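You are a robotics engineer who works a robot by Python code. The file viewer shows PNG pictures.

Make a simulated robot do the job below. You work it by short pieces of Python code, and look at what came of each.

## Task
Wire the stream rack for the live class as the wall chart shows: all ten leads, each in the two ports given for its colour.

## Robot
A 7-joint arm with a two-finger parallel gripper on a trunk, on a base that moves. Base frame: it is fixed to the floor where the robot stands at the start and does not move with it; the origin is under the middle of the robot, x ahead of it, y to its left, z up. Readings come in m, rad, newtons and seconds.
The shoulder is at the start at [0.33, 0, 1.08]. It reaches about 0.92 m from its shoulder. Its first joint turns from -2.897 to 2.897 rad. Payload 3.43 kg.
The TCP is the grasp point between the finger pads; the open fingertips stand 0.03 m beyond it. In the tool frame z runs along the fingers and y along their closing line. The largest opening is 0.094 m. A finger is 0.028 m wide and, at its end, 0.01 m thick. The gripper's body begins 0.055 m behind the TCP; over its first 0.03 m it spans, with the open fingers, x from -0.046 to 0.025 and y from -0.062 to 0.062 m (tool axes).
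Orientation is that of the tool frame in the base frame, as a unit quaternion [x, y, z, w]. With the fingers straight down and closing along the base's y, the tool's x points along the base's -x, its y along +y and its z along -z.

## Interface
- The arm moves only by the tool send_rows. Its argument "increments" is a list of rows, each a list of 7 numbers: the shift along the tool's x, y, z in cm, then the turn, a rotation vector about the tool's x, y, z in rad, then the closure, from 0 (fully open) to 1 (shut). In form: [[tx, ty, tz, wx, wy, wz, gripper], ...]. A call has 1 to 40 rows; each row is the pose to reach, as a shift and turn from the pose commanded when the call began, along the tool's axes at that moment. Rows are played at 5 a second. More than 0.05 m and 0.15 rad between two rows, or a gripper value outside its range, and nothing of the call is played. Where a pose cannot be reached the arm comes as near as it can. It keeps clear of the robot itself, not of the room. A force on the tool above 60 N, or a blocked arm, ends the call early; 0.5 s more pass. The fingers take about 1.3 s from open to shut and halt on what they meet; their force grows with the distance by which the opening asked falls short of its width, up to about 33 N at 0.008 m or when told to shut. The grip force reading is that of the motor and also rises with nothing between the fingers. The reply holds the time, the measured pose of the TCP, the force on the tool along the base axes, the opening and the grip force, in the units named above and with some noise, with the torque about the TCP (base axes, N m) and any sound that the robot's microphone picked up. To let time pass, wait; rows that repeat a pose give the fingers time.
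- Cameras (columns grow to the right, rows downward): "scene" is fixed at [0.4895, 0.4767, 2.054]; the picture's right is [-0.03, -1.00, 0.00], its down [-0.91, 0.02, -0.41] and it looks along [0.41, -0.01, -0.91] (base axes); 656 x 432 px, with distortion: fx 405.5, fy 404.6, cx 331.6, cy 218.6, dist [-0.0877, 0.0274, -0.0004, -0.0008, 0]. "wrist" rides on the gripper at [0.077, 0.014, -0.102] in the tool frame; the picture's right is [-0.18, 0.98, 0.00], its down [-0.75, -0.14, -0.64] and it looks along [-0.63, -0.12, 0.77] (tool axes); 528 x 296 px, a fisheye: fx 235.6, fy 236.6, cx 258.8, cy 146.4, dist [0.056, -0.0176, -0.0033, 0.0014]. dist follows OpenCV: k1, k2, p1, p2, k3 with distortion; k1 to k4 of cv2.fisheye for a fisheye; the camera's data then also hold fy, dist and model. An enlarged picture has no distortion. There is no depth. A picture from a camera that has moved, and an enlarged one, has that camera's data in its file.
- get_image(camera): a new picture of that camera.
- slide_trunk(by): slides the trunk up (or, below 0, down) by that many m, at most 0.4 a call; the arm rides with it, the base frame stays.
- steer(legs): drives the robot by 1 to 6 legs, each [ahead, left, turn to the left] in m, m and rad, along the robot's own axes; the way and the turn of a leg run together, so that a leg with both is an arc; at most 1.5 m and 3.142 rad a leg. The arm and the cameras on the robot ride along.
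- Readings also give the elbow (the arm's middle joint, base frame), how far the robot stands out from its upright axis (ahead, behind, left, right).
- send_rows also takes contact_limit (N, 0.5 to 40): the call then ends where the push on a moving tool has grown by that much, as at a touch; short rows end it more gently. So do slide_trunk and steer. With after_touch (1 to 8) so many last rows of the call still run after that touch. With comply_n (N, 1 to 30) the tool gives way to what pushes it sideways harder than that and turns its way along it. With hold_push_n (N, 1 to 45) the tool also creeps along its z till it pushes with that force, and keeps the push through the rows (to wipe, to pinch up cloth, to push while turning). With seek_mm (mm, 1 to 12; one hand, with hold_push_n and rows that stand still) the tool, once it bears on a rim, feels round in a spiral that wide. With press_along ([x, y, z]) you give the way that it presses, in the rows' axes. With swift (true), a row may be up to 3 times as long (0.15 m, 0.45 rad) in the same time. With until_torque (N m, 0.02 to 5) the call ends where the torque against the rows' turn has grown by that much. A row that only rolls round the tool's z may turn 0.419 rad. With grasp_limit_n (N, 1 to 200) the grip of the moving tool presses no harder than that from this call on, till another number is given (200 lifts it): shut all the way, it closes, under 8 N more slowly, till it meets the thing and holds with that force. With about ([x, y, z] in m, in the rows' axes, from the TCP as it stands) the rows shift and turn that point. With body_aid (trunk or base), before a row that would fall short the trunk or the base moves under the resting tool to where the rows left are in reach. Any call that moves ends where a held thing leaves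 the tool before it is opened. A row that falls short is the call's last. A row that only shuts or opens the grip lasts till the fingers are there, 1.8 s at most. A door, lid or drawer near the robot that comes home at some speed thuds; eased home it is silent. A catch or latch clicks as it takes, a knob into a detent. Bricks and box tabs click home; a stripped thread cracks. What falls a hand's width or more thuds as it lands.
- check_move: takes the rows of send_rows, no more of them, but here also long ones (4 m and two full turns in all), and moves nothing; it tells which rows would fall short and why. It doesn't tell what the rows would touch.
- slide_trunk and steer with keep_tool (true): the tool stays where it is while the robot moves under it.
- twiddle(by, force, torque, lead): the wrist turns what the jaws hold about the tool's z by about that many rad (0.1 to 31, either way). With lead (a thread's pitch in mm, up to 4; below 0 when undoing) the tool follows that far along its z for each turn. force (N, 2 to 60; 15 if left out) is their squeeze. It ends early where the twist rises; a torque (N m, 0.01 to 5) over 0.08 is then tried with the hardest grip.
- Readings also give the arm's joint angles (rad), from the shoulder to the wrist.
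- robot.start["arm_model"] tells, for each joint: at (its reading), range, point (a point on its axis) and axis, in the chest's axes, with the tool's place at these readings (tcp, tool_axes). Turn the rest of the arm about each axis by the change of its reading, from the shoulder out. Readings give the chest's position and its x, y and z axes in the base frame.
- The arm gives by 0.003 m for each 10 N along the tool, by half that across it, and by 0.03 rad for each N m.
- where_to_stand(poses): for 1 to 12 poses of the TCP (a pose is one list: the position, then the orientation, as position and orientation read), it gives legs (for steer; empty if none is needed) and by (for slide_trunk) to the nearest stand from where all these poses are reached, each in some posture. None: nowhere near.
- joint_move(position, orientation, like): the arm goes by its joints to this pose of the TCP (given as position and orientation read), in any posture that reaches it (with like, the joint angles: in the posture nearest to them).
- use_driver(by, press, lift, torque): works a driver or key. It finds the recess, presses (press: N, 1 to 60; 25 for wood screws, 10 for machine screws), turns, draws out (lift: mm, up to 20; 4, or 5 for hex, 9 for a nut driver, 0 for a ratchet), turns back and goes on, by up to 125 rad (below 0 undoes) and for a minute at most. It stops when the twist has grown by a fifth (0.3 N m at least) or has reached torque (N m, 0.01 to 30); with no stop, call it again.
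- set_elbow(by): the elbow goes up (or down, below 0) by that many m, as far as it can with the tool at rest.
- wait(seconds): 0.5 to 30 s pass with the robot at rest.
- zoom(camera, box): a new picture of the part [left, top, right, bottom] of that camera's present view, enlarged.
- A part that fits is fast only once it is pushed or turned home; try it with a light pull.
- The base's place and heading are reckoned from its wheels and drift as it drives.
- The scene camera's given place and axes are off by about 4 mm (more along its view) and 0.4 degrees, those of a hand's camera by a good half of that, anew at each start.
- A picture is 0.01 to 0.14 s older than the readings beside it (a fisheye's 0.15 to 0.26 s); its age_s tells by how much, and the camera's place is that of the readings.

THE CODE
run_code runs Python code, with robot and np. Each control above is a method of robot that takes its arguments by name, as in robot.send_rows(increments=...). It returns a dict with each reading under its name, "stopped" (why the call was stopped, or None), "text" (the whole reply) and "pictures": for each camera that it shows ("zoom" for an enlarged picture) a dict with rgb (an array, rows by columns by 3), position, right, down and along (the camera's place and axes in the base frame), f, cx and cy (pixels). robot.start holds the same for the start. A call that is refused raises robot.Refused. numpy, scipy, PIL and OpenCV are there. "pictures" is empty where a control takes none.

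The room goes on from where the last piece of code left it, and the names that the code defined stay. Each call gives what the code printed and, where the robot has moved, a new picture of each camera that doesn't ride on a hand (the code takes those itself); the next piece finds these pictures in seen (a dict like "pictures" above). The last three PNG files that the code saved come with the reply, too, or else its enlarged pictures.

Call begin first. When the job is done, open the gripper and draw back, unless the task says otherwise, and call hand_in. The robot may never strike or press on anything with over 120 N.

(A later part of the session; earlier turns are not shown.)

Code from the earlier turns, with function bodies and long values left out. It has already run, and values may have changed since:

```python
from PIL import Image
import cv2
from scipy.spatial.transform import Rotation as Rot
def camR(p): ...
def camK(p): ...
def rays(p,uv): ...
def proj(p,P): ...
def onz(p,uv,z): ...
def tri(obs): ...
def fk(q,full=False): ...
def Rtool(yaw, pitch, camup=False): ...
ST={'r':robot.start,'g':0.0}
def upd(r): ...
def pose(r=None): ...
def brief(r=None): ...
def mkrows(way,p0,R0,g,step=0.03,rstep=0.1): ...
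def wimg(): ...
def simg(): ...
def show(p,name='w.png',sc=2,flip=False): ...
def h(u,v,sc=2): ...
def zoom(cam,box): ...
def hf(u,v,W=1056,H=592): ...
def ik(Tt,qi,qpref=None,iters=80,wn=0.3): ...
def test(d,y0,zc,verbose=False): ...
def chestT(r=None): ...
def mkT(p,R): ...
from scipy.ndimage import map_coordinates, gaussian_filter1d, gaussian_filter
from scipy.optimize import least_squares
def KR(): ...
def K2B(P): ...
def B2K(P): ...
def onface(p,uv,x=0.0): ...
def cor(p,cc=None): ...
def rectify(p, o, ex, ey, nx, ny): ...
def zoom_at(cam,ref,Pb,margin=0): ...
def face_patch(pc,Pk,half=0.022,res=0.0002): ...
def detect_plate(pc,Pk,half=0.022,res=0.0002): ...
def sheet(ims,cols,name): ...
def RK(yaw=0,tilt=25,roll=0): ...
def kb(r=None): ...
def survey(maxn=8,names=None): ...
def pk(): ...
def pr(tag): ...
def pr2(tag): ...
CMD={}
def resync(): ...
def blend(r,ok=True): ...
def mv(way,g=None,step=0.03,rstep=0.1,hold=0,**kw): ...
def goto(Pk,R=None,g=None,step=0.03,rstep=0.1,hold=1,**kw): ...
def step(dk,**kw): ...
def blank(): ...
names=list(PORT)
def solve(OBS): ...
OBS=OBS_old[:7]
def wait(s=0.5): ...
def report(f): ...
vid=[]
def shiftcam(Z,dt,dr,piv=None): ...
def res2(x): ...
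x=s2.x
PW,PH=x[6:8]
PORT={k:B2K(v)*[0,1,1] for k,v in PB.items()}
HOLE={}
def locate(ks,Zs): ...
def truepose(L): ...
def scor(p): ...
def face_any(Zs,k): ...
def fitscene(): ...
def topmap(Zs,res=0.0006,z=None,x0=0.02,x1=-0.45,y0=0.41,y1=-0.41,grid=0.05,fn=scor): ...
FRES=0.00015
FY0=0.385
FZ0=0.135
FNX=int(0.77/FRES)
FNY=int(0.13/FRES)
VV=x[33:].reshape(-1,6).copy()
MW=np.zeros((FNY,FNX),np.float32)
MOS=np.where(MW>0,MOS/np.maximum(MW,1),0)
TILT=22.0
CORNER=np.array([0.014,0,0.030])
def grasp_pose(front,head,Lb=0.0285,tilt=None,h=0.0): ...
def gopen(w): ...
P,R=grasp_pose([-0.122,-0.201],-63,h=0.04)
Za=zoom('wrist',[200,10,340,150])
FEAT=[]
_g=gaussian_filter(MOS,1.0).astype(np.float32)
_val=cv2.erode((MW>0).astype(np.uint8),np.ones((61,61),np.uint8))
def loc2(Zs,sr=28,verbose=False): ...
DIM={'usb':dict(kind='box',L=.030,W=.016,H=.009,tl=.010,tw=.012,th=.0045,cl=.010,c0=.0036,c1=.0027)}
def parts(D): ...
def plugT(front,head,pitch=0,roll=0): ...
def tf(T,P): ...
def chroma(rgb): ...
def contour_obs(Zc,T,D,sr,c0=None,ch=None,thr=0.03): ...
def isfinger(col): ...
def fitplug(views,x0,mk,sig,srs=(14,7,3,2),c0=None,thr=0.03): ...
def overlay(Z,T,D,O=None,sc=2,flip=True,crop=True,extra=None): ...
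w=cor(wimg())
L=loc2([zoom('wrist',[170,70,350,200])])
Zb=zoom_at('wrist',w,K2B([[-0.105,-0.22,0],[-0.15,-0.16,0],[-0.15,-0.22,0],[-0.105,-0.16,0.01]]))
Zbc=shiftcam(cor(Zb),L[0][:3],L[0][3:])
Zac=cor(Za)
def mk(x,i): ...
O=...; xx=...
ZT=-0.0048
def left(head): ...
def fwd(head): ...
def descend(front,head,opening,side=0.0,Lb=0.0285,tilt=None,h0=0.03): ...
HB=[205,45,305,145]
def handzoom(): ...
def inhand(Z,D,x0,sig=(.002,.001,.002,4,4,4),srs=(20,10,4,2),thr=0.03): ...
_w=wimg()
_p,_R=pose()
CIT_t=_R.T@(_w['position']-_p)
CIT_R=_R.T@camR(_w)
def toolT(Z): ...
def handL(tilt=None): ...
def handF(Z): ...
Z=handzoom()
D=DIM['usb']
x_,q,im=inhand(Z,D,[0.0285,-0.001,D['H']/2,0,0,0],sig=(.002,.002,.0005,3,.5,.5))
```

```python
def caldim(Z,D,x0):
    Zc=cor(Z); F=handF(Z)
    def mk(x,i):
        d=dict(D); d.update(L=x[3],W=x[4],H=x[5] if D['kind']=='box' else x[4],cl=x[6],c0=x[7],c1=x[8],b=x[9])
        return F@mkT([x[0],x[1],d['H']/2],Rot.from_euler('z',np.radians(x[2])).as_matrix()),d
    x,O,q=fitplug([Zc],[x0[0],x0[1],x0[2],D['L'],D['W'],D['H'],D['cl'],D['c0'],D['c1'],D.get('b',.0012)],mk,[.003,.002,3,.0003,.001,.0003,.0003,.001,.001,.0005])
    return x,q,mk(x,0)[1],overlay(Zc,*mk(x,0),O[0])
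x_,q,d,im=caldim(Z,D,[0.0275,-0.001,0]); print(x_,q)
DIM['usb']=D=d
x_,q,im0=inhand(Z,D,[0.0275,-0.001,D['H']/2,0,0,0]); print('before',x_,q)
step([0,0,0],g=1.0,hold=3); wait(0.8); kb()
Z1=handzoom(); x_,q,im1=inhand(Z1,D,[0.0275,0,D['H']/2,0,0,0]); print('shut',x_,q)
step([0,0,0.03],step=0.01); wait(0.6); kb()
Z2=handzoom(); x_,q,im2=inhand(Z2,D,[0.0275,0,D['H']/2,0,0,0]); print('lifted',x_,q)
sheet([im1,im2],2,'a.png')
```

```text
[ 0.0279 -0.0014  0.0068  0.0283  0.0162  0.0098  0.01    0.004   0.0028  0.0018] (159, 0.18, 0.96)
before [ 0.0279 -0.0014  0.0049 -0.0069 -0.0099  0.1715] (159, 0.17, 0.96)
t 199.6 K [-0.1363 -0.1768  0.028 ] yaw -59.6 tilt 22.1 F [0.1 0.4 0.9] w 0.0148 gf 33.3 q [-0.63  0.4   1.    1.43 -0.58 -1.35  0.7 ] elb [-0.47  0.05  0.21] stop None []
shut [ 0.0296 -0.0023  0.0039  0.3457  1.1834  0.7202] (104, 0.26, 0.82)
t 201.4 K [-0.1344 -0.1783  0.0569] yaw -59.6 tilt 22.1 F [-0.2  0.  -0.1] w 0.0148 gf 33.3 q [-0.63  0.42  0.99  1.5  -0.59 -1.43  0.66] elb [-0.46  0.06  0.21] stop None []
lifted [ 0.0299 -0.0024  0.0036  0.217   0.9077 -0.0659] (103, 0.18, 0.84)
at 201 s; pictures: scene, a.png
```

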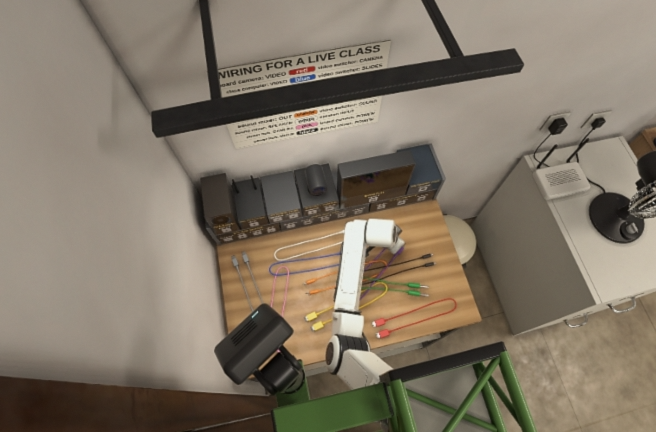

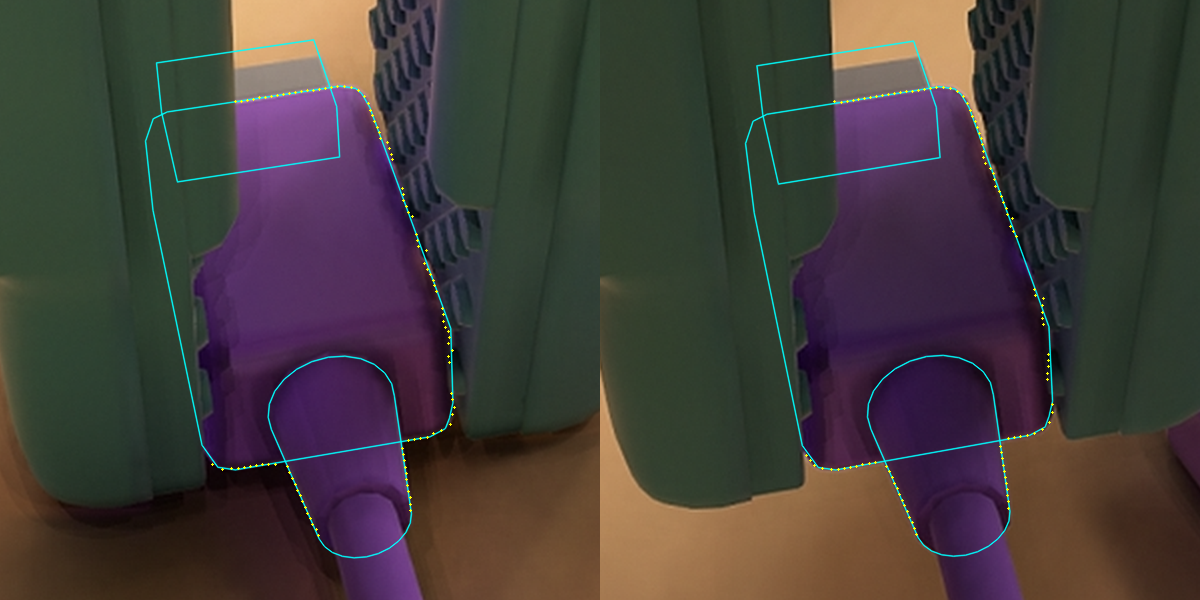

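```python
Zc=cor(Z); F=handF(Z); Fi=np.linalg.inv(F)
for uv in [(250,450),(537,393)]:
    d=Fi[:3,:3]@rays(Zc,[hf(*uv,792,792)*0+((np.array([791,791])-uv+.5)/1.5-.5)])[0]; c=tf(Fi,Zc['position']); print(c+d*(0.0005-c[2])/d[2], c)
HOLD={'D':D,'x':np.array([0.0279,-0.0022,0.0049,0,0,0])}
def plugH(x=None):
    x=HOLD['x'] if x is None else x
    return handL()@mkT(x[:3],Rot.from_euler('ZYX',np.radians([x[3],-x[4],x[5]])).as_matrix())   # plug in tool
def tool_for(front,head=0,pitch=0,roll=0):
    T=plugT(front,head,pitch,roll)@np.linalg.inv(plugH()); return B2K(T[:3,3]),T[:3,:3]
def carry(front,head=0,pitch=0,roll=0,**kw):
    P,R=tool_for(front,head,pitch,roll); return goto(P,R,**kw)
def hole(k): return PORT[k]+np.array([0,HOLE[k][0]*0.001,HOLE[k][1]*0.001])
carry([-0.09,-0.15,0.035],-30,step=0.015,rstep=0.07); kb()
carry(hole('sw_str')+[-D['tl']-0.012,0,0],0,step=0.015,rstep=0.07); wait(0.6); kb()
Zw=zoom('wrist',[150,20,370,200]); show(Zw,'a.png',2,True)
L=loc2([Zw]); print(L)
Z3=handzoom(); x_,q,im2=inhand(Z3,D,HOLD['x'],sig=(.001,.001,.0003,3,3,3),srs=(8,4,2)); print(x_,q); Image.fromarray(im2).save('b.png')
```

```text
[-0.0009  0.01    0.0005] [-0.1089  0.0118  0.1005]
[-0.0001 -0.0142  0.0005] [-0.1089  0.0118  0.1005]
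t 203.3 K [-0.1119 -0.1358  0.0626] yaw -30.2 tilt 22.0 F [ 0.5  0.9 -0.2] w 0.0148 gf 33.0 q [-0.64  0.36  0.89  1.58 -0.38 -1.43  0.23] elb [-0.47  0.05  0.21] stop None []
t 205.9 K [-0.047  -0.1046  0.0571] yaw -0.2 tilt 21.9 F [-0.4  0.2  0.1] w 0.0148 gf 33.1 q [-0.44  0.49  0.73  1.38 -0.22 -1.38 -0.29] elb [-0.42  0.04  0.23] stop None []
(array([ 0.0004, -0.0003, -0.0006, -0.0003, -0.0013,  0.0008]), (18, ['pc_vid', 'sw_scr']), 0.007764062019256009, array([0.9144, 0.3515, 0.9092]))
[ 0.0296 -0.0024  0.0039  0.0014  1.0245  0.3989] (99, 0.19, 0.9)
at 206 s; pictures: scene, a.png, b.png
```

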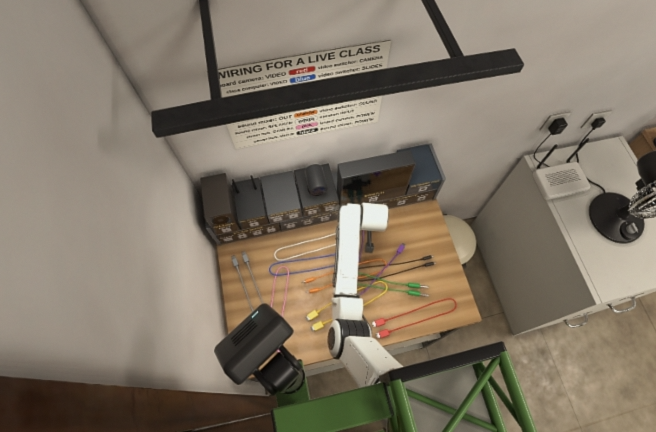

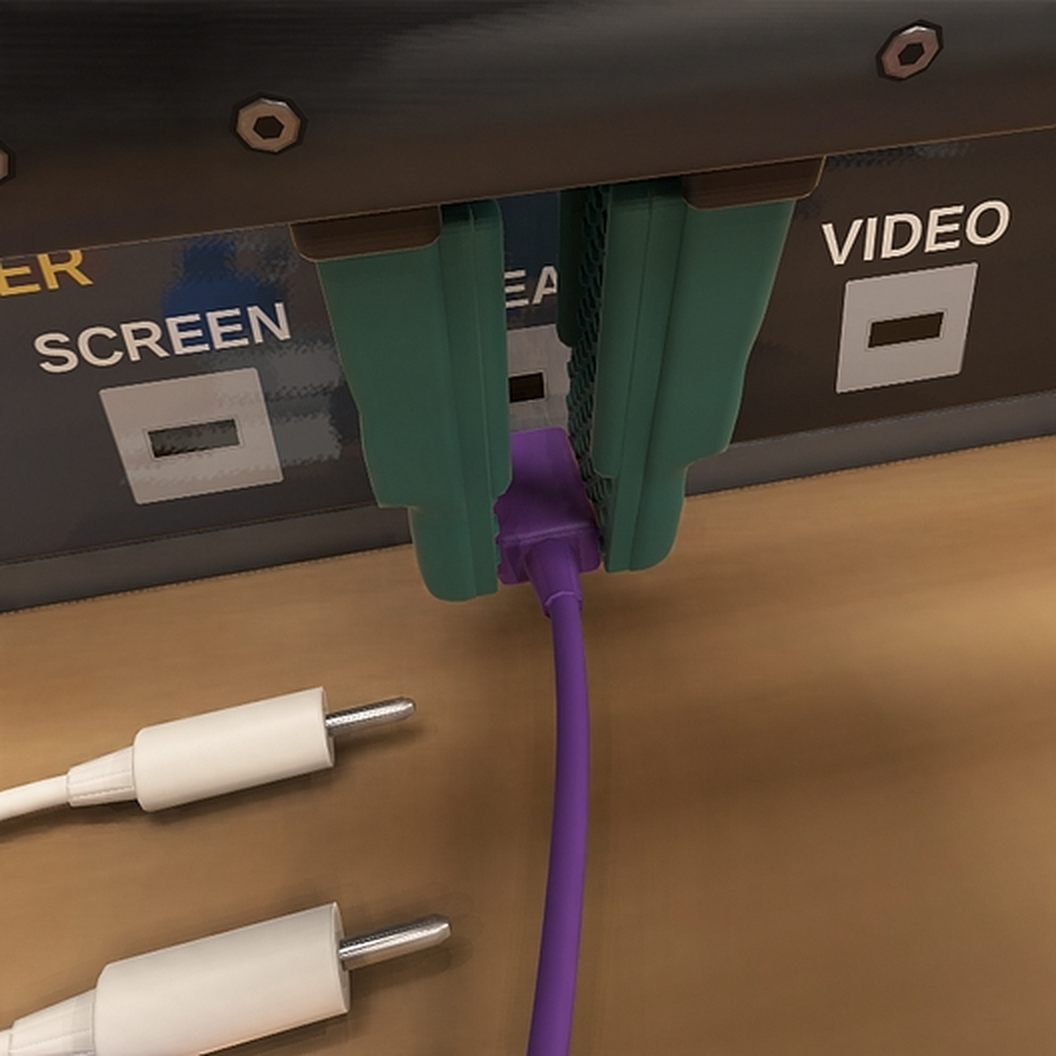

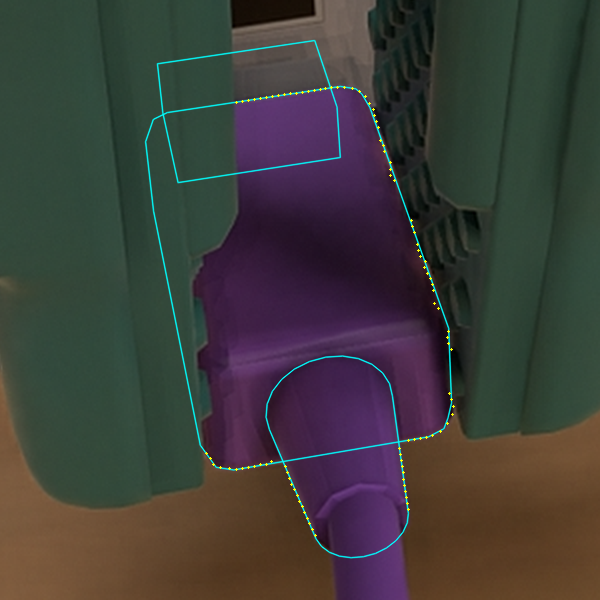

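```python
ts=[];Rs=[]
for i in range(7):
    wait(0.5); _w=wimg(); _p,_R=pose(); ts.append(_R.T@(_w['position']-_p)); Rs.append(_R.T@camR(_w))
print(np.array(ts)); print(CIT_t)
rv=Rot.from_matrix(np.array(Rs)@CIT_R.T).as_rotvec(); print(rv)
CIT_t=np.median(ts,0); CIT_R=Rot.from_rotvec(np.median(rv,0)).as_matrix()@CIT_R
print(CIT_t,CIT_R)
x_,q,d,im=caldim(Z,dict(D,L=.0279,H=.0095),[0.027,0.0005,0]); print(x_,q)
DIM['usb']=D=d; HOLD['D']=D
print(inhand(Z,D,[0.027,0,D['H']/2,0,0,0])[:2])
for ZZ in (Z1,Z2,Z3): print(inhand(ZZ,D,[x_[0],0,D['H']/2,0,0,0],sig=(.0002,.001,.0002,1,2,.3),srs=(8,4,2))[:2])
```

```text
[[ 0.0764  0.0143 -0.1025]
 [ 0.0763  0.0142 -0.1024]
 [ 0.0763  0.0142 -0.1024]
 [ 0.0763  0.0142 -0.1024]
 [ 0.0763  0.0142 -0.1024]
 [ 0.0763  0.0142 -0.1024]
 [ 0.0763  0.0142 -0.1025]]
[ 0.0776  0.0122 -0.1035]
[[ 0.0032  0.0014 -0.0022]
 [ 0.0032  0.0014 -0.0022]
 [ 0.0032  0.0014 -0.0022]
 [ 0.0032  0.0014 -0.0022]
 [ 0.0032  0.0014 -0.0022]
 [ 0.0032  0.0014 -0.0022]
 [ 0.0032  0.0014 -0.0022]]
[ 0.0763  0.0142 -0.1024] [[-0.1836 -0.7548 -0.6297]
 [ 0.983  -0.1397 -0.1191]
 [ 0.002  -0.6409  0.7676]]
[0.0284 0.0004 0.0494 0.0281 0.0161 0.0098 0.01   0.004  0.0028 0.0018] (162, 0.18, 0.95)
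(array([ 0.0283,  0.0004,  0.0049,  0.0311, -0.0803, -0.0382]), (161, 0.18, 0.95))
(array([ 0.0284, -0.0002,  0.0048,  0.3623, -0.2011,  0.0909]), (104, 0.26, 0.78))
(array([ 0.0284, -0.0002,  0.0048,  0.2954, -0.5725, -0.059 ]), (103, 0.26, 0.84))
(array([ 0.0299, -0.0005,  0.004 ,  0.038 ,  0.8344,  0.0451]), (100, 0.19, 0.88))
at 210 s; pictures: scene
```

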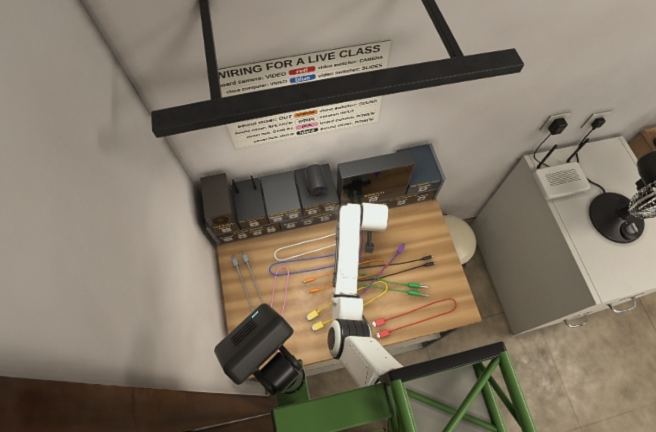

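```python
LB=[150,40,370,190]
rowsT=[]
for d_ in [(0,0,0),(-.002,0,0),(0,.002,0),(0,0,.002),(.002,0,0),(0,-.002,0),(0,0,-.002),(-.003,.001,0),(.003,-.001,0)]:
    step(d_); wait(0.5); Zw=zoom('wrist',LB); L=loc2([Zw]); Zt=shiftcam(cor(Zw),L[0][:3],L[0][3:]); p,R=pose()
    Tc=chestT()@fk(np.array(ST['r']['joint angles']))
    rowsT.append(np.r_[R.T@(Zw['position']-p),R.T@(Zt['position']-p),KR().T@L[0][:3],CMD['R'].T@(Zt['position']-CMD['p'])]*1000); print(rowsT[-1].round(1),L[1][0],np.round(Rot.from_matrix(R.T@camR(Zw)@CIT_R.T).as_rotvec()*1000,1))
print(np.std(rowsT,0).round(2)); blank()
```

```text
[  76.3   14.2 -102.5   76.1   13.4 -102.2    0.3   -0.3   -0.7   75.9   13.5 -102.5] 18 [ 0.  0. -0.]
[  77.9   12.9 -103.3   77.3   12.2 -103.2    0.5   -0.2   -0.4   76.3   13.5 -102.2] 18 [ 1.2 -1.   0.3]
[  77.4   14.7 -103.7   76.6   13.4 -103.5    0.7   -0.9   -0.5   75.9   12.6 -102.9] 18 [-1.1 -2.7  0.9]
[  78.6   14.1 -103.2   77.    13.4 -103.     1.5   -0.2   -0.2   76.1   12.9 -102.6] 18 [ 1.7 -1.9  2.2]
[  77.    14.5 -101.6   76.2   13.1 -101.4    0.9   -1.    -0.4   76.4   12.9 -102.6] 18 [ 1.5 -1.6 -0. ]
[  76.6   12.9 -101.9   77.    12.3 -102.6   -0.7   -0.1   -0.    76.5   13.2 -102.9] 18 [ 1.5 -0.6  0. ]
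[  77.7   14.2 -103.7   77.1   13.7 -103.4    0.6   -0.    -0.5   76.8   13.4 -102.6] 18 [-0.7 -1.8  0.9]
[  76.7   14.1 -101.9   76.2   13.1 -102.     0.4   -0.5   -0.3   76.4   13.  -102.8] 18 [-0.4 -0.5 -0. ]
[  76.8   13.3 -102.2   76.4   12.6 -102.6    0.2   -0.3    0.    76.6   12.5 -102.5] 18 [-2.9 -3.8 -0.3]
[0.69 0.63 0.76 0.44 0.5  0.66 0.54 0.32 0.22 0.28 0.34 0.21]
at 220 s; pictures: scene, none.png
```

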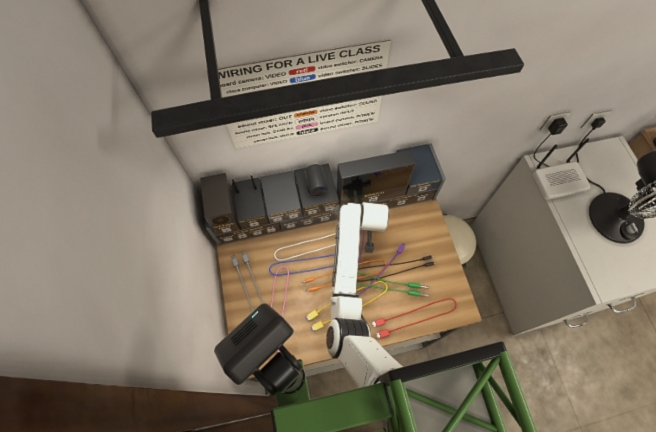

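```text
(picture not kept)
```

```python
CIT_t=np.array([0.077,0.0139,-0.1024]); CIT_R=Rot.from_rotvec([0,-0.0012,0.0003]).as_matrix()@CIT_R
x_,q,d,im=caldim(Z,dict(D,L=.028,H=.0098),[0.028,0.0005,0]); print(x_,q); DIM['usb']=D=d
x2=inhand(Z2,D,[x_[0],0,D['H']/2,0,0,0],sig=(.0001,.001,.0001,.3,2,.3),srs=(8,4,2))[0]; print(x2)
HOLD={'D':D,'x':np.array([x_[0],x2[1],D['H']/2,0,0,0])}
FINE={'on':False}
def blend(r,ok=True):
    p,R=pose(r)
    e=p-CMD['p']; rv=Rot.from_matrix(R@CMD['R'].T).as_rotvec()
    if (not ok) or r['stopped'] or np.linalg.norm(e)>0.008 or np.linalg.norm(rv)>0.05: resync(); return
    if FINE['on']: return
    if np.linalg.norm(r.get('mean force',r['contact_force']))<2.0:
        CMD['n']=min(CMD['n']+1,5); k=1/CMD['n']
        CMD['p']=CMD['p']+k*e; CMD['R']=Rot.from_rotvec(rv*k).as_matrix()@CMD['R']
LAST={}
def measure(setcmd=True,boxes=None):
    wait(0.5); Zs=[zoom('wrist',b) for b in (boxes or [LB])]; L=loc2(Zs)
    if L is None or L[1][0]<5:
        Zs+=[zoom('wrist',[70,50,210,190]),zoom('wrist',[320,50,460,190])]; L=loc2(Zs)
    Zw=Zs[0]; LAST['Z']=Zw; LAST['L']=L
    if L is None: print('NO FIX'); return None
    T=toolT(shiftcam(Zw,L[0][:3],L[0][3:])); LAST['T']=T
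    if setcmd: CMD['p'],CMD['R'],CMD['n']=T[:3,3].copy(),T[:3,:3].copy(),5
    return T
def plugstate(k,T=None):
    T=(LAST['T'] if T is None else T)@plugH(); D=HOLD['D']; tip=B2K(tf(T,[D['tl'],0,0]))-hole(k); e=np.degrees(Rot.from_matrix(KR().T@T[:3,:3]).as_euler('ZYX'))
    print('  tip-hole mm',(tip*1000).round(2),'gap %.2f'%(-B2K(T[:3,3])[0]*1000),'head/pitch/roll',(e*[1,-1,1]).round(1),'fix',LAST['L'][1],round(LAST['L'][2],3),'F',(np.array(ST['r'].get('mean force',ST['r']['contact_force']))@KR()).round(1))
    return tip
FINE['on']=True
k='sw_str'
measure(); plugstate(k)
carry(hole(k)+[-D['tl']-0.003,0,0]); measure(); plugstate(k)
carry(hole(k)+[-D['tl']-0.001,0,0]); measure(); plugstate(k)
show(handzoom(),'a.png',1.5,True)
```

```text
[0.0277 0.0001 0.0156 0.028  0.0161 0.0098 0.01   0.0039 0.0028 0.0019] (164, 0.18, 0.95)
[ 0.0277 -0.0006  0.0049  0.2567 -0.5888 -0.0783]
  tip-hole mm [-11.03   0.51  -0.13] gap 20.03 head/pitch/roll [-0.2 -0.   0.2] fix (19, ['pc_vid', 'sw_scr', 'sw_str']) 0.012 F [ 0.2  0.  -0.5]
  tip-hole mm [-2.38  0.4   0.51] gap 11.38 head/pitch/roll [ 0.2 -0.1  0.1] fix (18, ['pc_vid', 'sw_scr']) 0.008 F [-0.4  0.4 -0.3]
  tip-hole mm [-1.38 -0.1  -0.21] gap 10.38 head/pitch/roll [-0.1  0.3 -0.2] fix (18, ['pc_vid', 'sw_scr']) 0.007 F [-0.   0.3  0.3]
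at 225 s; pictures: scene, a.png
```

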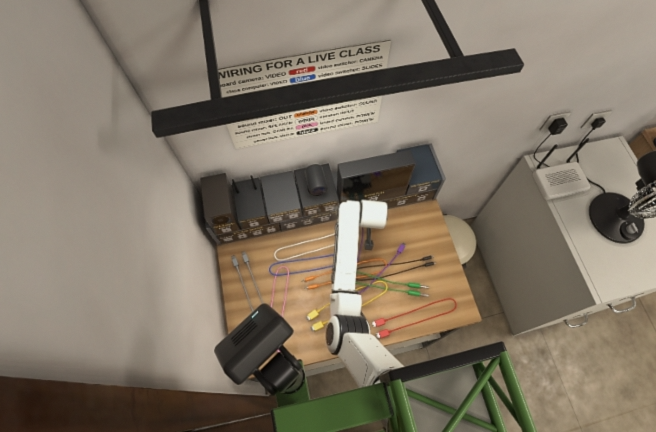

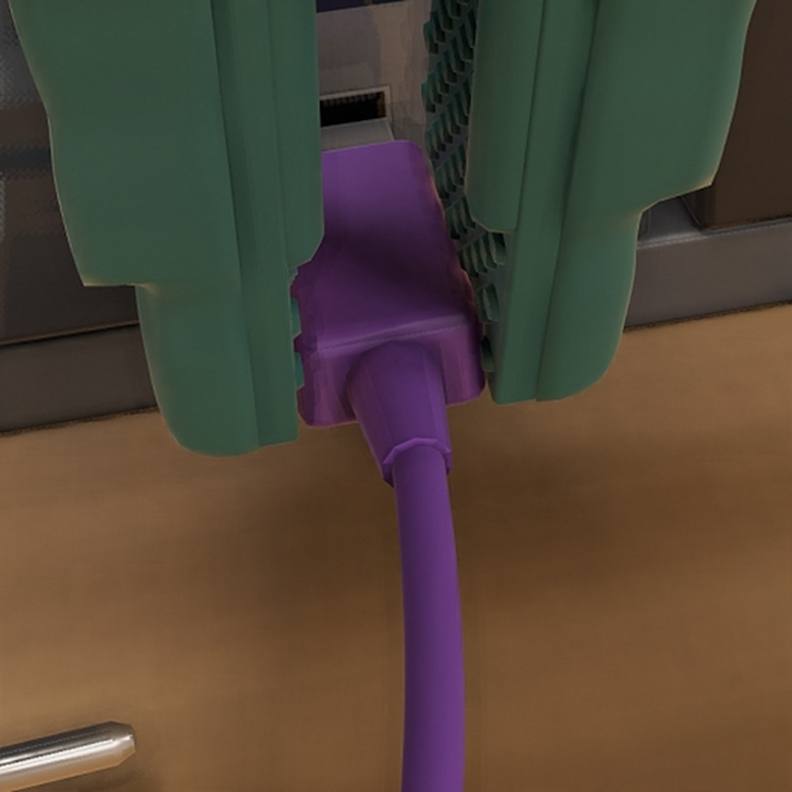

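```python
def FK_(): return np.array(ST['r'].get('mean force',ST['r']['contact_force']))@KR()
def extra(r):
    std=('clock','position','orientation','contact_force','mean force','moment','gripper_width','grasp_force','joint angles','elbow','joints allow','trunk travel','robot x','stands out','chest ')
    return [l for l in r['text'].split('\n') if not l.startswith(std)]
for i in range(8):
    r=step([0.0015,0,0],hold=3); F=FK_(); print(i,F.round(1),r['moment'],pk(),extra(r))
    if np.linalg.norm(F)>6: break
measure(False); plugstate(k); show(handzoom(),'a.png',1.5,True)
```

```text
0 [-0.7  0.4  1.2] [0.05, -0.07, 0.01] [-0.0354 -0.1053  0.0569] []
1 [-1.5 -0.3  2. ] [0.01, -0.01, -0.01] [-0.0346 -0.1054  0.0584] []
2 [-3.2  0.5  1.3] [0.02, 0.07, 0.0] [-0.0329 -0.1042  0.0564] []
3 [-4.9  0.6  1.8] [0.03, 0.05, 0.02] [-0.0319 -0.1055  0.0571] []
4 [-6.6  0.2  2.6] [-0.01, 0.12, -0.01] [-0.0306 -0.105   0.0554] []
  tip-hole mm [3.49 0.21 0.2 ] gap 5.51 head/pitch/roll [-0.1 -0.2 -0.3] fix (16, ['pc_vid', 'sw_scr']) 0.007 F [-6.9 -0.1  2.7]
at 230 s; pictures: scene, a.png
```

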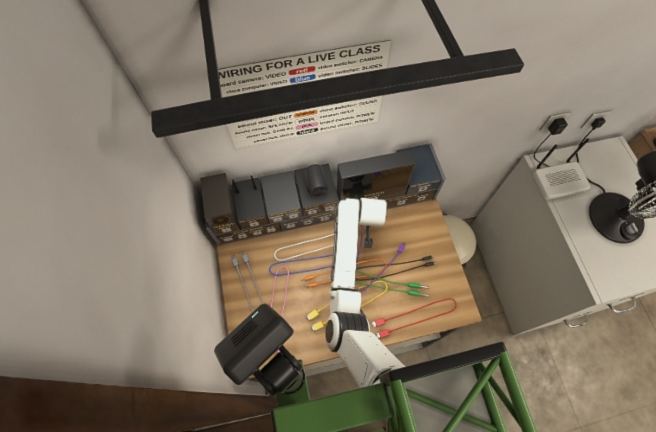

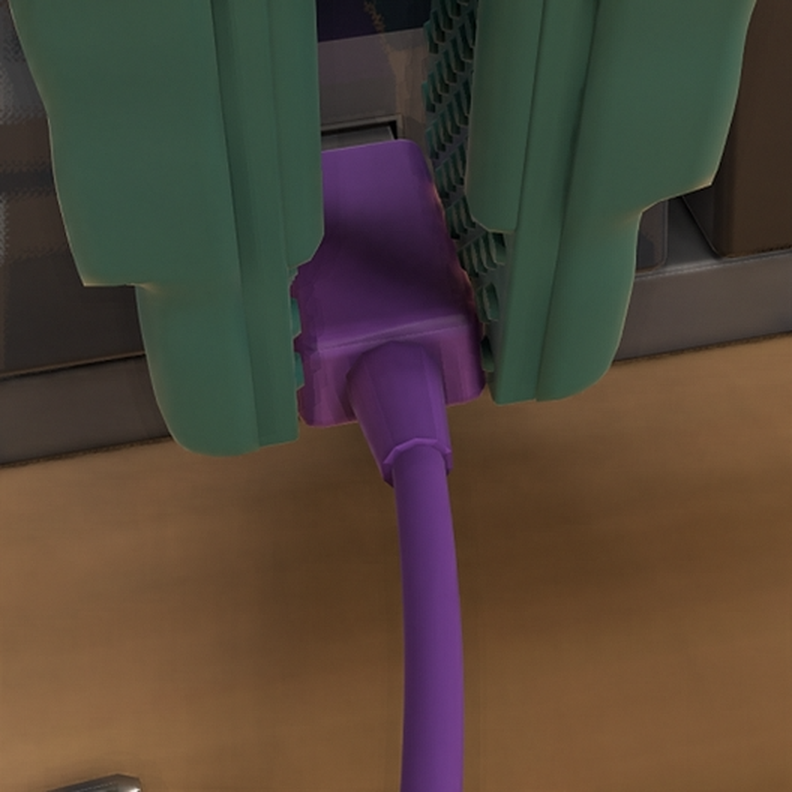

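```python
for i in range(8):
    r=step([0.0012,0,0.0003 if i==0 else 0],hold=3); F=FK_(); print(i,F.round(1),r['moment'],pk(),extra(r))
    if np.linalg.norm(F)>18: break
measure(False); plugstate(k); Z4=handzoom(); show(Z4,'a.png',1.5,True)
print(inhand(Z4,D,HOLD['x'],sig=(.002,.001,.0001,1,2,.3),srs=(8,4,2))[:2])
```

```text
0 [-8.2  0.   3.1] [-0.02, 0.15, 0.0] [-0.0302 -0.1049  0.0555] []
1 [-10.2   0.9   3.1] [-0.05, 0.16, 0.03] [-0.0303 -0.1068  0.0567] []
2 [-9.6  0.8  2.8] [0.0, 0.12, 0.03] [-0.0272 -0.1059  0.0591] []
3 [-9.4  1.   2.5] [-0.01, 0.21, 0.05] [-0.0289 -0.1057  0.0571] ['heard: snap']
4 [-9.5  0.7  2.7] [-0.01, 0.19, 0.01] [-0.0256 -0.1049  0.0557] []
5 [-12.4   0.9   3.4] [-0.01, 0.25, 0.02] [-0.0255 -0.1049  0.0558] []
6 [-15.3   1.5   4.3] [0.0, 0.29, 0.03] [-0.0254 -0.1049  0.0559] []
7 [-19.4   0.9   7. ] [-0.07, 0.27, 0.0] [-0.0253 -0.1049  0.0559] []
  tip-hole mm [ 9.18 -0.01  0.09] gap -0.19 head/pitch/roll [-0.1 -0.8 -0.2] fix (15, ['pc_vid', 'sw_scr']) 0.009 F [-19.3   0.7   6.5]
(array([ 0.0279, -0.0007,  0.0049,  0.1235,  0.4655,  0.0146]), (97, 0.19, 0.85))
at 238 s; pictures: scene, a.png
```

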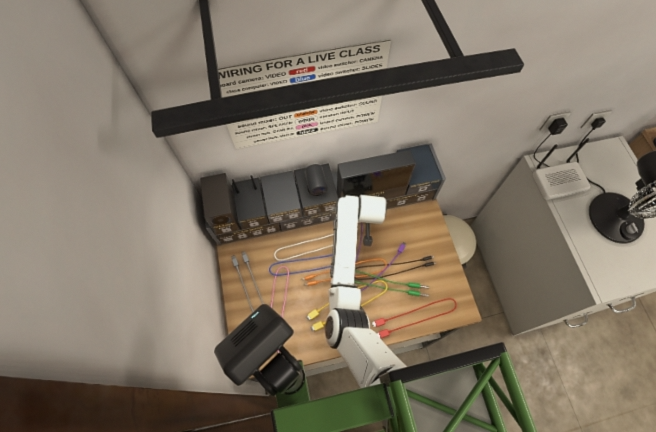

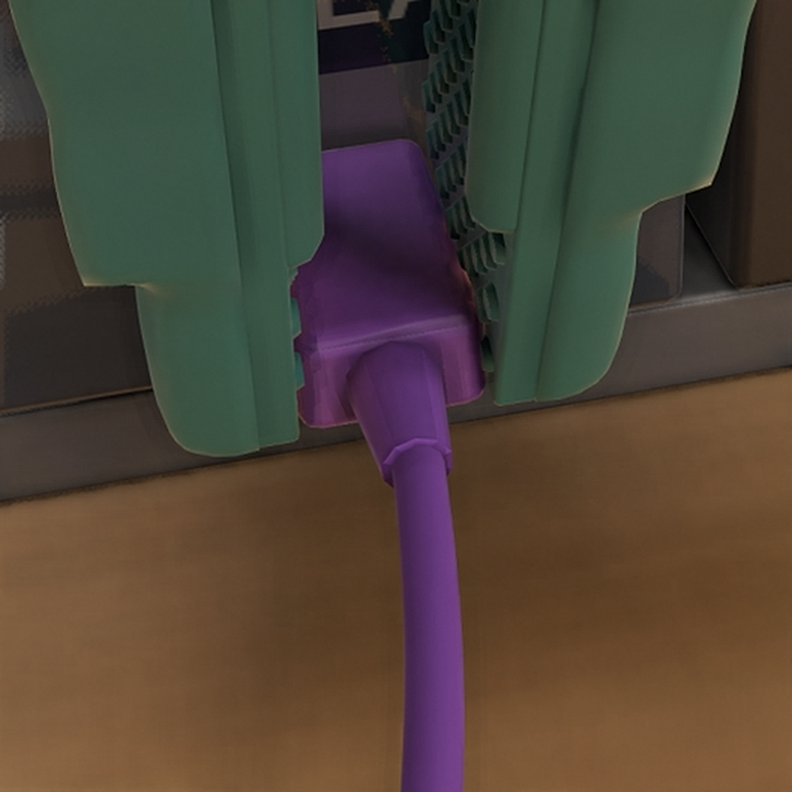

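```python
CX=0.00033
def relax(target=(0,0,0),n=4):
    for i in range(n):
        F=FK_()-np.array(target)
        if np.linalg.norm(F)<1.2: break
        d=F*np.array([CX*0.9,0.00015,0.00012]); d=np.clip(d,-0.007,0.007)
        r=step(d,step=0.002,hold=4); 
    print('  relaxed',FK_().round(1),extra(ST['r']))
relax(); measure(False); plugstate(k)
relax((2.5,0,0),3); measure(False); plugstate(k)
relax((-1,0,0))
def release(w,up=0.05,back=0.03):
    step([0,0,0],g=gopen(w),hold=3); wait(0.6); kb()
    step([-0.004,0,0.022],step=0.008,hold=0); step([-back+0.004,0,up-0.022],step=0.015); wait(0.6); kb()
release(0.026); FINE['on']=False
show(zoom('wrist',[170,0,350,150]),'a.png',2,True)
```

```text
relaxed [-0.2 -0.  -1.5] []
  tip-hole mm [9.14 0.   0.21] gap -0.14 head/pitch/roll [-0.1 -0.  -0.2] fix (15, ['pc_vid', 'sw_scr']) 0.011 F [-1.  -0.  -1.4]
  relaxed [ 2.4 -1.1 -2.1] []
  tip-hole mm [9.12 0.01 0.24] gap -0.12 head/pitch/roll [-0.1  0.2 -0.3] fix (15, ['pc_vid', 'sw_scr']) 0.007 F [ 2.8 -0.7 -1.7]
  relaxed [-1.4 -0.4  0.4] []
t 251.5 K [-0.0267 -0.1057  0.0567] yaw -0.2 tilt 22.0 F [ 0.2 -0.4 -0.2] w 0.0258 gf 0.0 q [-0.4   0.56  0.73  1.28 -0.25 -1.34 -0.3 ] elb [-0.41  0.04  0.25] stop None []
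t 254.2 K [-0.0557 -0.1053  0.1074] yaw -0.2 tilt 22.1 F [ 0.1  0.1 -0.1] w 0.0258 gf 0.0 q [-0.47  0.5   0.75  1.53 -0.24 -1.53 -0.31] elb [-0.42  0.05  0.23] stop None []
at 254 s; pictures: scene, a.png
```

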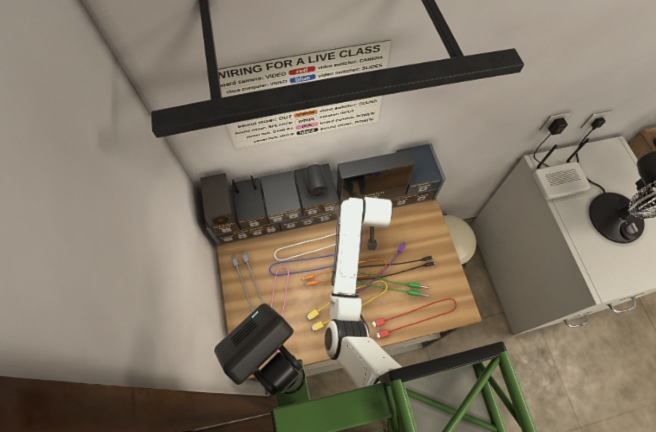

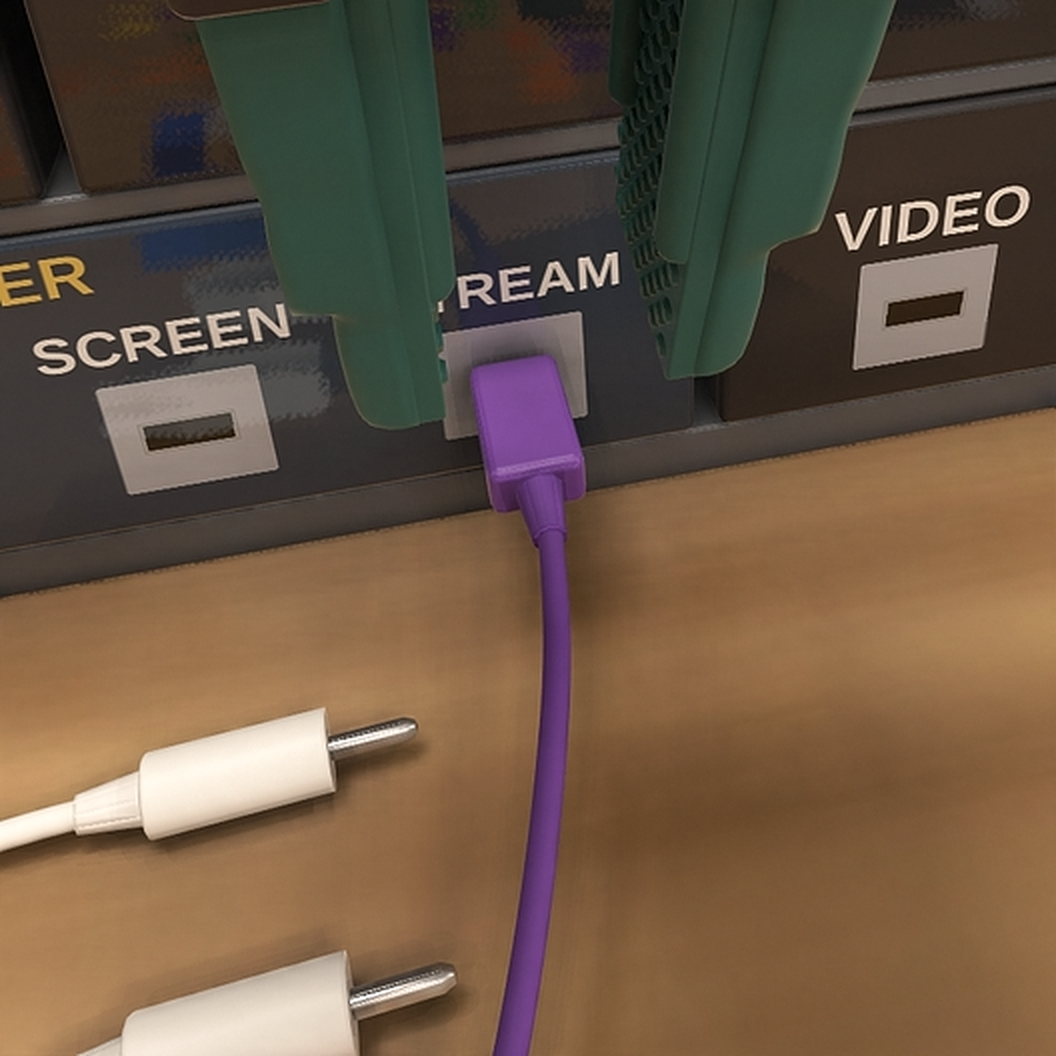

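```python
def look(front,head,typ,h=0.035,move=True,sig=None,srs=(24,12,6,3,2),thr=0.03,name='a.png',z0=None,pitch=0,roll=0):
    D=DIM[typ]
    if move:
        P,R=grasp_pose(front,head,h=h); goto(P,R,g=gopen(0.06))
    wait(0.7); w=cor(wimg()); z0=ZT+D['H']/2 if z0 is None else z0
    T=plugT([front[0],front[1],z0],head); Z=zoom_at('wrist',w,tf(T,[[a,b,0] for a in(-0.055,0.035) for b in(-0.022,0.022)]))
    # use the tracked commanded pose, which is steadier than the reading
    Zc=dict(Z); Zc['position']=CMD['p']+CMD['R']@CIT_t; Zc['right'],Zc['down'],Zc['along']=(CMD['R']@CIT_R).T; Zc=cor(Zc)
    def mk(x,i): return plugT(x[:3],x[3],x[4],x[5]),D
    x0=np.array([front[0],front[1],z0,head,pitch,roll])
    x1,O,q=fitplug([Zc],x0,mk,np.array([.005,.005,.00002,8,.05,.05]),srs[:2],thr=thr)
    x,O,q=fitplug([Zc],x1,mk,np.array(sig or [.003,.003,.0002,5,3,6 if D['kind']=='box' else .1]),srs[2:],thr=thr)
    print('look front',x[:2],'z-flat %.1f mm'%((x[2]-ZT-D['H']/2)*1000),'head/pitch/roll',x[3:].round(1),q)
    Image.fromarray(overlay(Zc,*mk(x,0),O[0],crop=False)).save(name); LAST['look']=Zc
    return x
xl=look([-0.1425,-0.2135],-51,'usb')
```

```text
look front [-0.1401 -0.2033] z-flat -0.0 mm head/pitch/roll [-30.5  -8.5   0.4] (16, 1.09, 0.5)
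at 257 s; pictures: scene, a.png
```

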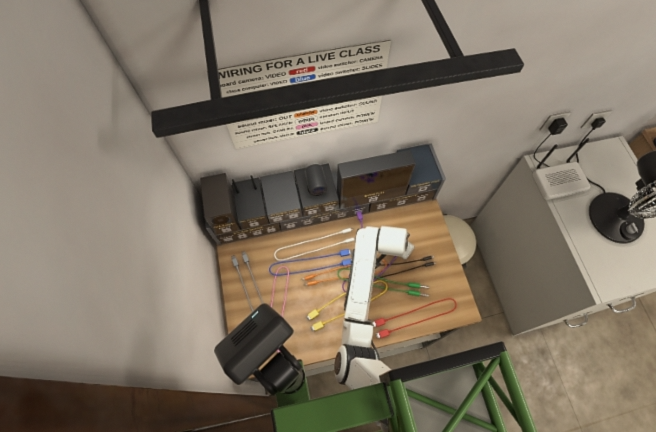

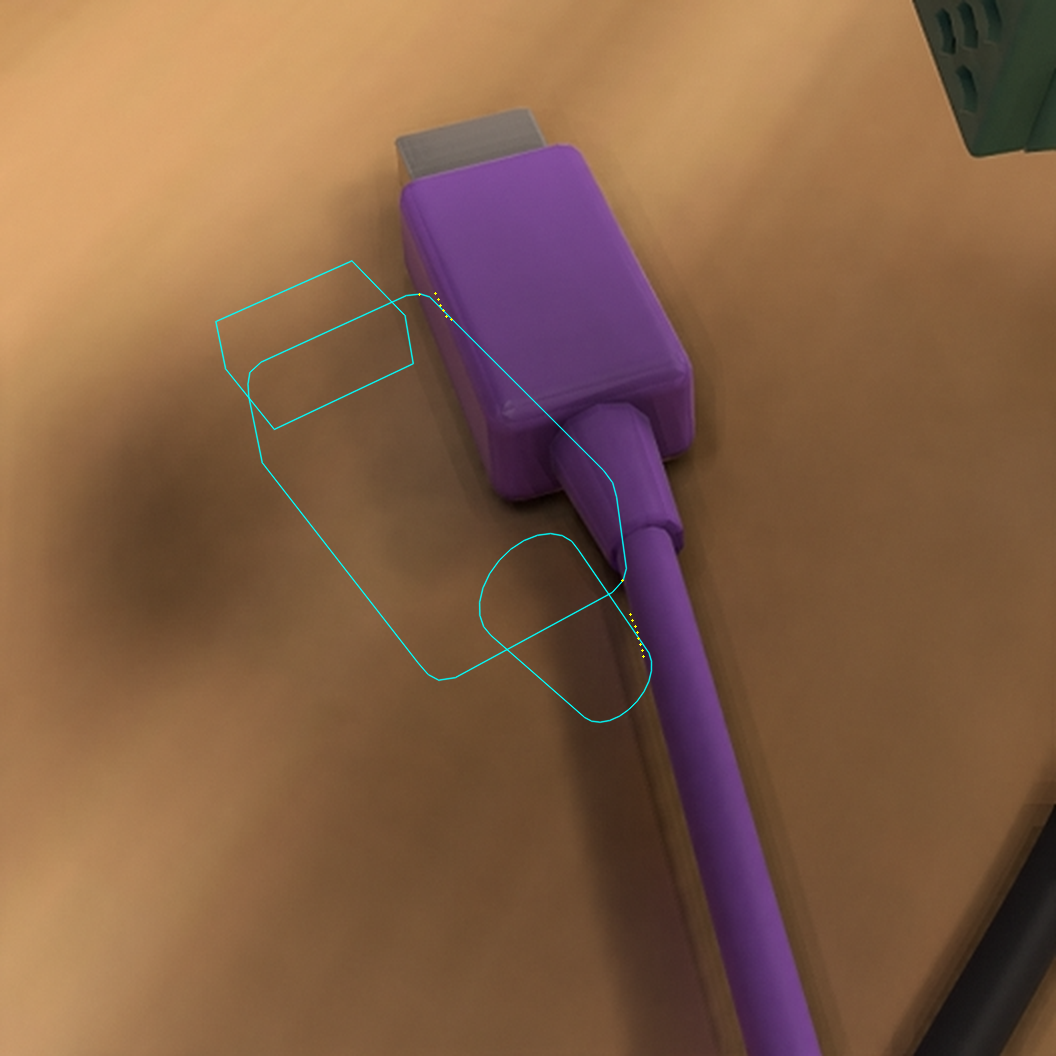

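```python
def cmask(rgb,c):
    f=rgb.astype(np.float32)+3; r,g,b=f[...,0],f[...,1],f[...,2]; s=r+g+b
    return {'purple':(b>g*1.3)&(r>g*1.15)&(b>r*0.85),'blue':(b>r*1.4)&(b>g*1.15),'red':(r>g*2.3)&(b>g*0.55)&(r>b*2),
     'yellow':(g>r*0.76)&(b<g*0.5)&(r>g),'orange':(r>g*1.6)&(b<g*0.55)&(r>90)&(b<r*0.3),'green':(g>r*1.35)&(g>b*1.35),
     'pink':(r>g*1.25)&(b>g*0.98)&(r>b*1.1),'white':(b>r*0.68)&(r>=g*0.98)&(s>300)&(b<g*1.02),'grey':(b>r*0.72)&(r>g*0.93)&(s>110)&(s<520)&(b<g*1.1),'black':(s<150)&(b>r*0.65)&(g<r*1.15)}[c]
def coarse(Zc,D,col,front,head,z0,dh=40,rad=0.03,res=0.0005):
    Zm=dict(Zc); Zm['rgb']=np.dstack([cmask(Zc['rgb'],col).astype(np.uint8)*255]*3); R=KR(); n=int(0.09/res)
    m=rectify(Zm,K2B([front[0]+n*res,front[1]+n*res,z0]),-R[:,1]*res,-R[:,0]*res,2*n+1,2*n+1)[...,0].astype(np.float32)/255
    c=B2K(Zc['position']); best=None; nr=int(rad/res); nt=n-nr
    for hd in np.arange(head-dh,head+dh+.1,2.5):
        t=np.zeros((2*nt+1,2*nt+1),np.uint8); T=plugT([front[0],front[1],z0],hd)
        for p in parts(D)[:2]:
            P=B2K(tf(T,p)); P=c+(P-c)*((z0-c[2])/(P[:,2]-c[2]))[:,None]
            cv2.fillConvexPoly(t,cv2.convexHull(np.c_[nt-(P[:,1]-front[1])/res,nt-(P[:,0]-front[0])/res].round().astype(np.int32)),1)
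        ring=cv2.dilate(t,np.ones((9,9),np.uint8))-t; k=t/t.sum()-0.8*ring/ring.sum()
        s=cv2.matchTemplate(m,k.astype(np.float32),cv2.TM_CCORR); j,i=np.unravel_index(s.argmax(),s.shape)
        jj,ii=np.indices(s.shape); s2=s-0.25*np.hypot(ii-nr,jj-nr)/nr; j,i=np.unravel_index(s2.argmax(),s.shape)
        if best is None or s2[j,i]>best[0]: best=(s2[j,i],s[j,i],front[0]-(j-nr)*res,front[1]-(i-nr)*res,hd)
    return best[1:]
def cmdcam(Z):
    Zc=dict(Z); Zc['position']=CMD['p']+CMD['R']@CIT_t; Zc['right'],Zc['down'],Zc['along']=(CMD['R']@CIT_R).T; return cor(Zc)
TYPE={'purple':'usb','red':'hdmi','blue':'hdmi','yellow':'hdmi','grey':'rj','green':'big','white':'jack','orange':'jack','pink':'dc','black':'dc'}
def look(front,head,col,h=0.035,move=True,sig=None,thr=0.03,name='a.png',z0=None,pitch=0,roll=0,rad=0.02,dh=30):
    D=DIM[TYPE[col]]
    if move:
        P,R=grasp_pose(front,head,h=h); goto(P,R,g=gopen(0.06))
    wait(0.7); w=cor(wimg()); z0=ZT+D['H']/2 if z0 is None else z0
    T=plugT([front[0],front[1],z0],head); Z=zoom_at('wrist',w,tf(T,[[a,b,0] for a in(-0.06,0.04) for b in(-0.028,0.028)]))
    Zc=cmdcam(Z); cs=coarse(Zc,D,col,front,head,z0,dh,rad)
    def mk(x,i): return plugT(x[:3],x[3],x[4],x[5]),D
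    x0=np.array([cs[1],cs[2],z0,cs[3],pitch,roll])
    x1,O,q=fitplug([Zc],x0,mk,np.array([.003,.003,.00002,5,.05,.05]),(10,6),thr=thr)
    x,O,q=fitplug([Zc],x1,mk,np.array(sig or [.003,.003,.0001,5,3,6 if D['kind']=='box' else .1]),(6,3,2),thr=thr)
    print('look score %.2f'%cs[0],'front',x[:2],'z-flat %.1f mm'%((x[2]-ZT-D['H']/2)*1000),'head/pitch/roll',x[3:].round(1),q)
    Image.fromarray(overlay(Zc,*mk(x,0),O[0],crop=False)).resize((792,792),Image.LANCZOS).save(name); LAST['look']=Zc
    return x
xl=look([-0.1425,-0.2135],-51,'purple',move=False)
```

```text
look score 0.89 front [-0.1405 -0.2264] z-flat -1.2 mm head/pitch/roll [-44.8  -0.2  -0.4] (146, 0.14, 0.99)
at 258 s; pictures: scene, a.png
```

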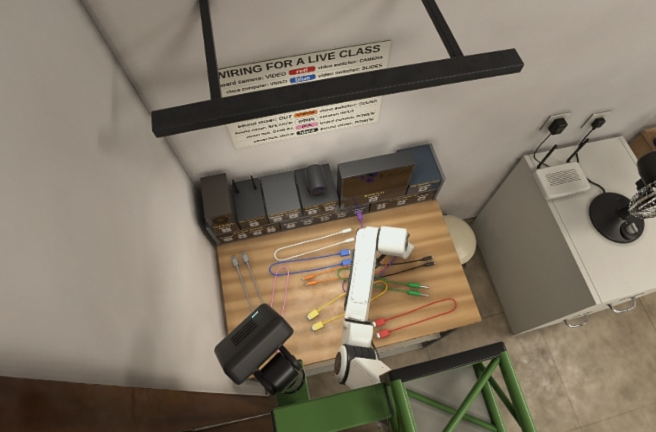

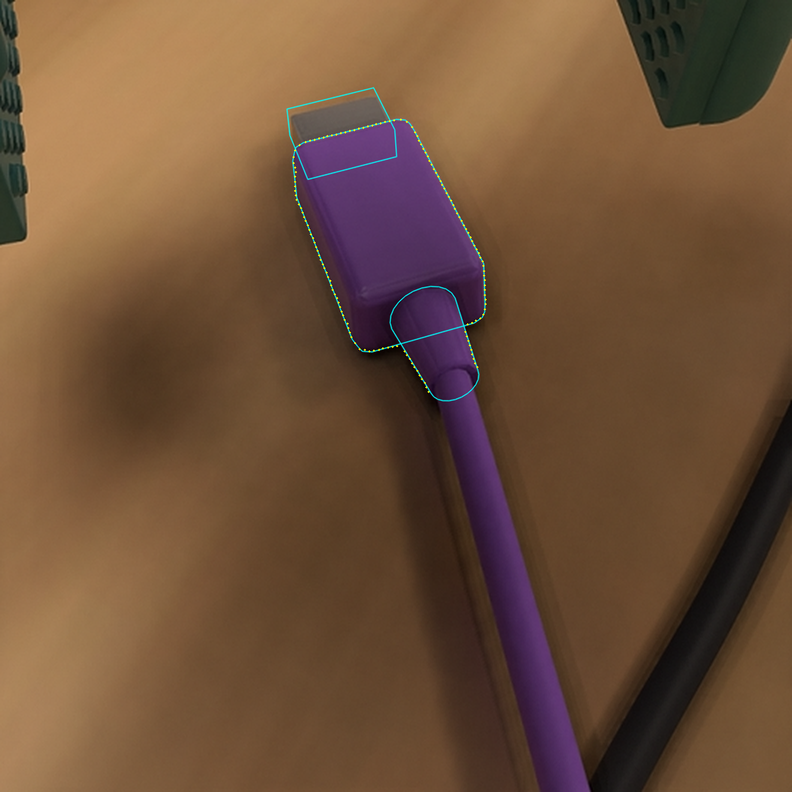

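```python
def flat(x,D):
    c=B2K(LAST['look']['position']); z=ZT+D['H']/2; P=c+(x[:3]-c)*(z-c[2])/(x[2]-c[2]); return P[:2],x[3]
def pick(front,head,col,gap=0.004,side=0.0,Lb=0.0280,lift=0.03,thr=0.03,tol=0.0013,close=True):
    D=DIM[TYPE[col]]; FINE['on']=False
    descend(front,head,D['W']+2*gap,side,Lb)
    for it in range(3):
        Z=handzoom(); x,q,im=inhand(Z,D,[Lb,-side,D['H']/2,0,0,0],sig=(.003,.002,.00003,4,1.0,3 if D['kind']=='box' else .05),thr=thr)
        print('astride',(x[:3]*1000).round(1),x[3:].round(1),q)
        if abs(x[0]-Lb)<tol or abs(x[0]-Lb)>0.007 or q[2]<0.5: break
        d=fwd(head)*(x[0]-Lb); P=B2K(CMD['p'])
        goto(P+[0,0,0.004],hold=0); goto(P+d+[0,0,0.004]); goto(P+d+[0,0,-0.003],step=0.0015,contact_limit=2.5,hold=0); wait(0.6)
    LAST['pre']=(Z,x); ims=[im]
    if close: ims.append(shut(col,x,lift,thr))
    sheet(ims,2,'a.png')
def shut(col,x,lift=0.03,thr=0.03):
    D=DIM[TYPE[col]]
    step([0,0,0],g=1.0,hold=3); wait(0.6); kb()
    step([0,0,lift],step=0.01); wait(0.6); kb()
    Z=handzoom(); x2,q,im=inhand(Z,D,[x[0],-0.0003,D['H']/2,0,0,0],sig=(.001,.0007,.00003,.5,1.5,.3),srs=(12,6,3,2),thr=thr)
    print('held',(x2[:3]*1000).round(1),x2[3:].round(1),q); LAST['held']=(Z,x2)
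    HOLD['D']=D; HOLD['x']=np.array([x2[0],x2[1],D['H']/2,0,0,0]); HOLD['col']=col
    return im
fr,hd=flat(xl,DIM['usb']); print(fr,hd)
pick(fr,hd,'purple',gap=0.005)
```

```text
[-0.1412 -0.2253] -44.7670604989953
t 262.8 K [-0.1591 -0.2056  0.0285] yaw -44.6 tilt 21.9 F [ 0.5 -0.2  1.3] w 0.0257 gf 0.1 q [-0.61  0.29  0.98  1.57 -0.39 -1.37  0.39] elb [-0.5   0.02  0.19] stop None []
above touch height by [0.0007 0.0011 0.0002]
astride [29.8 -1.5  4.9] [-0.1  0.3 -0.1] (181, 0.21, 0.86)
astride [27.  -1.4  4.9] [-0.1  0.3 -0. ] (190, 0.18, 0.87)
t 268.1 K [-0.1571 -0.2081  0.0286] yaw -44.7 tilt 21.8 F [0.  0.5 1.1] w 0.0147 gf 32.6 q [-0.6   0.3   0.98  1.56 -0.39 -1.37  0.38] elb [-0.49  0.03  0.2 ] stop None []
t 269.8 K [-0.1585 -0.2055  0.0581] yaw -44.6 tilt 21.9 F [-0.3 -0.1 -0.2] w 0.0147 gf 33.2 q [-0.6   0.31  0.97  1.63 -0.4  -1.45  0.35] elb [-0.49  0.03  0.2 ] stop None []
held [27.4 -0.6  4.9] [0.4 0.1 0.5] (108, 0.25, 0.9)
at 270 s; pictures: scene, a.png
```

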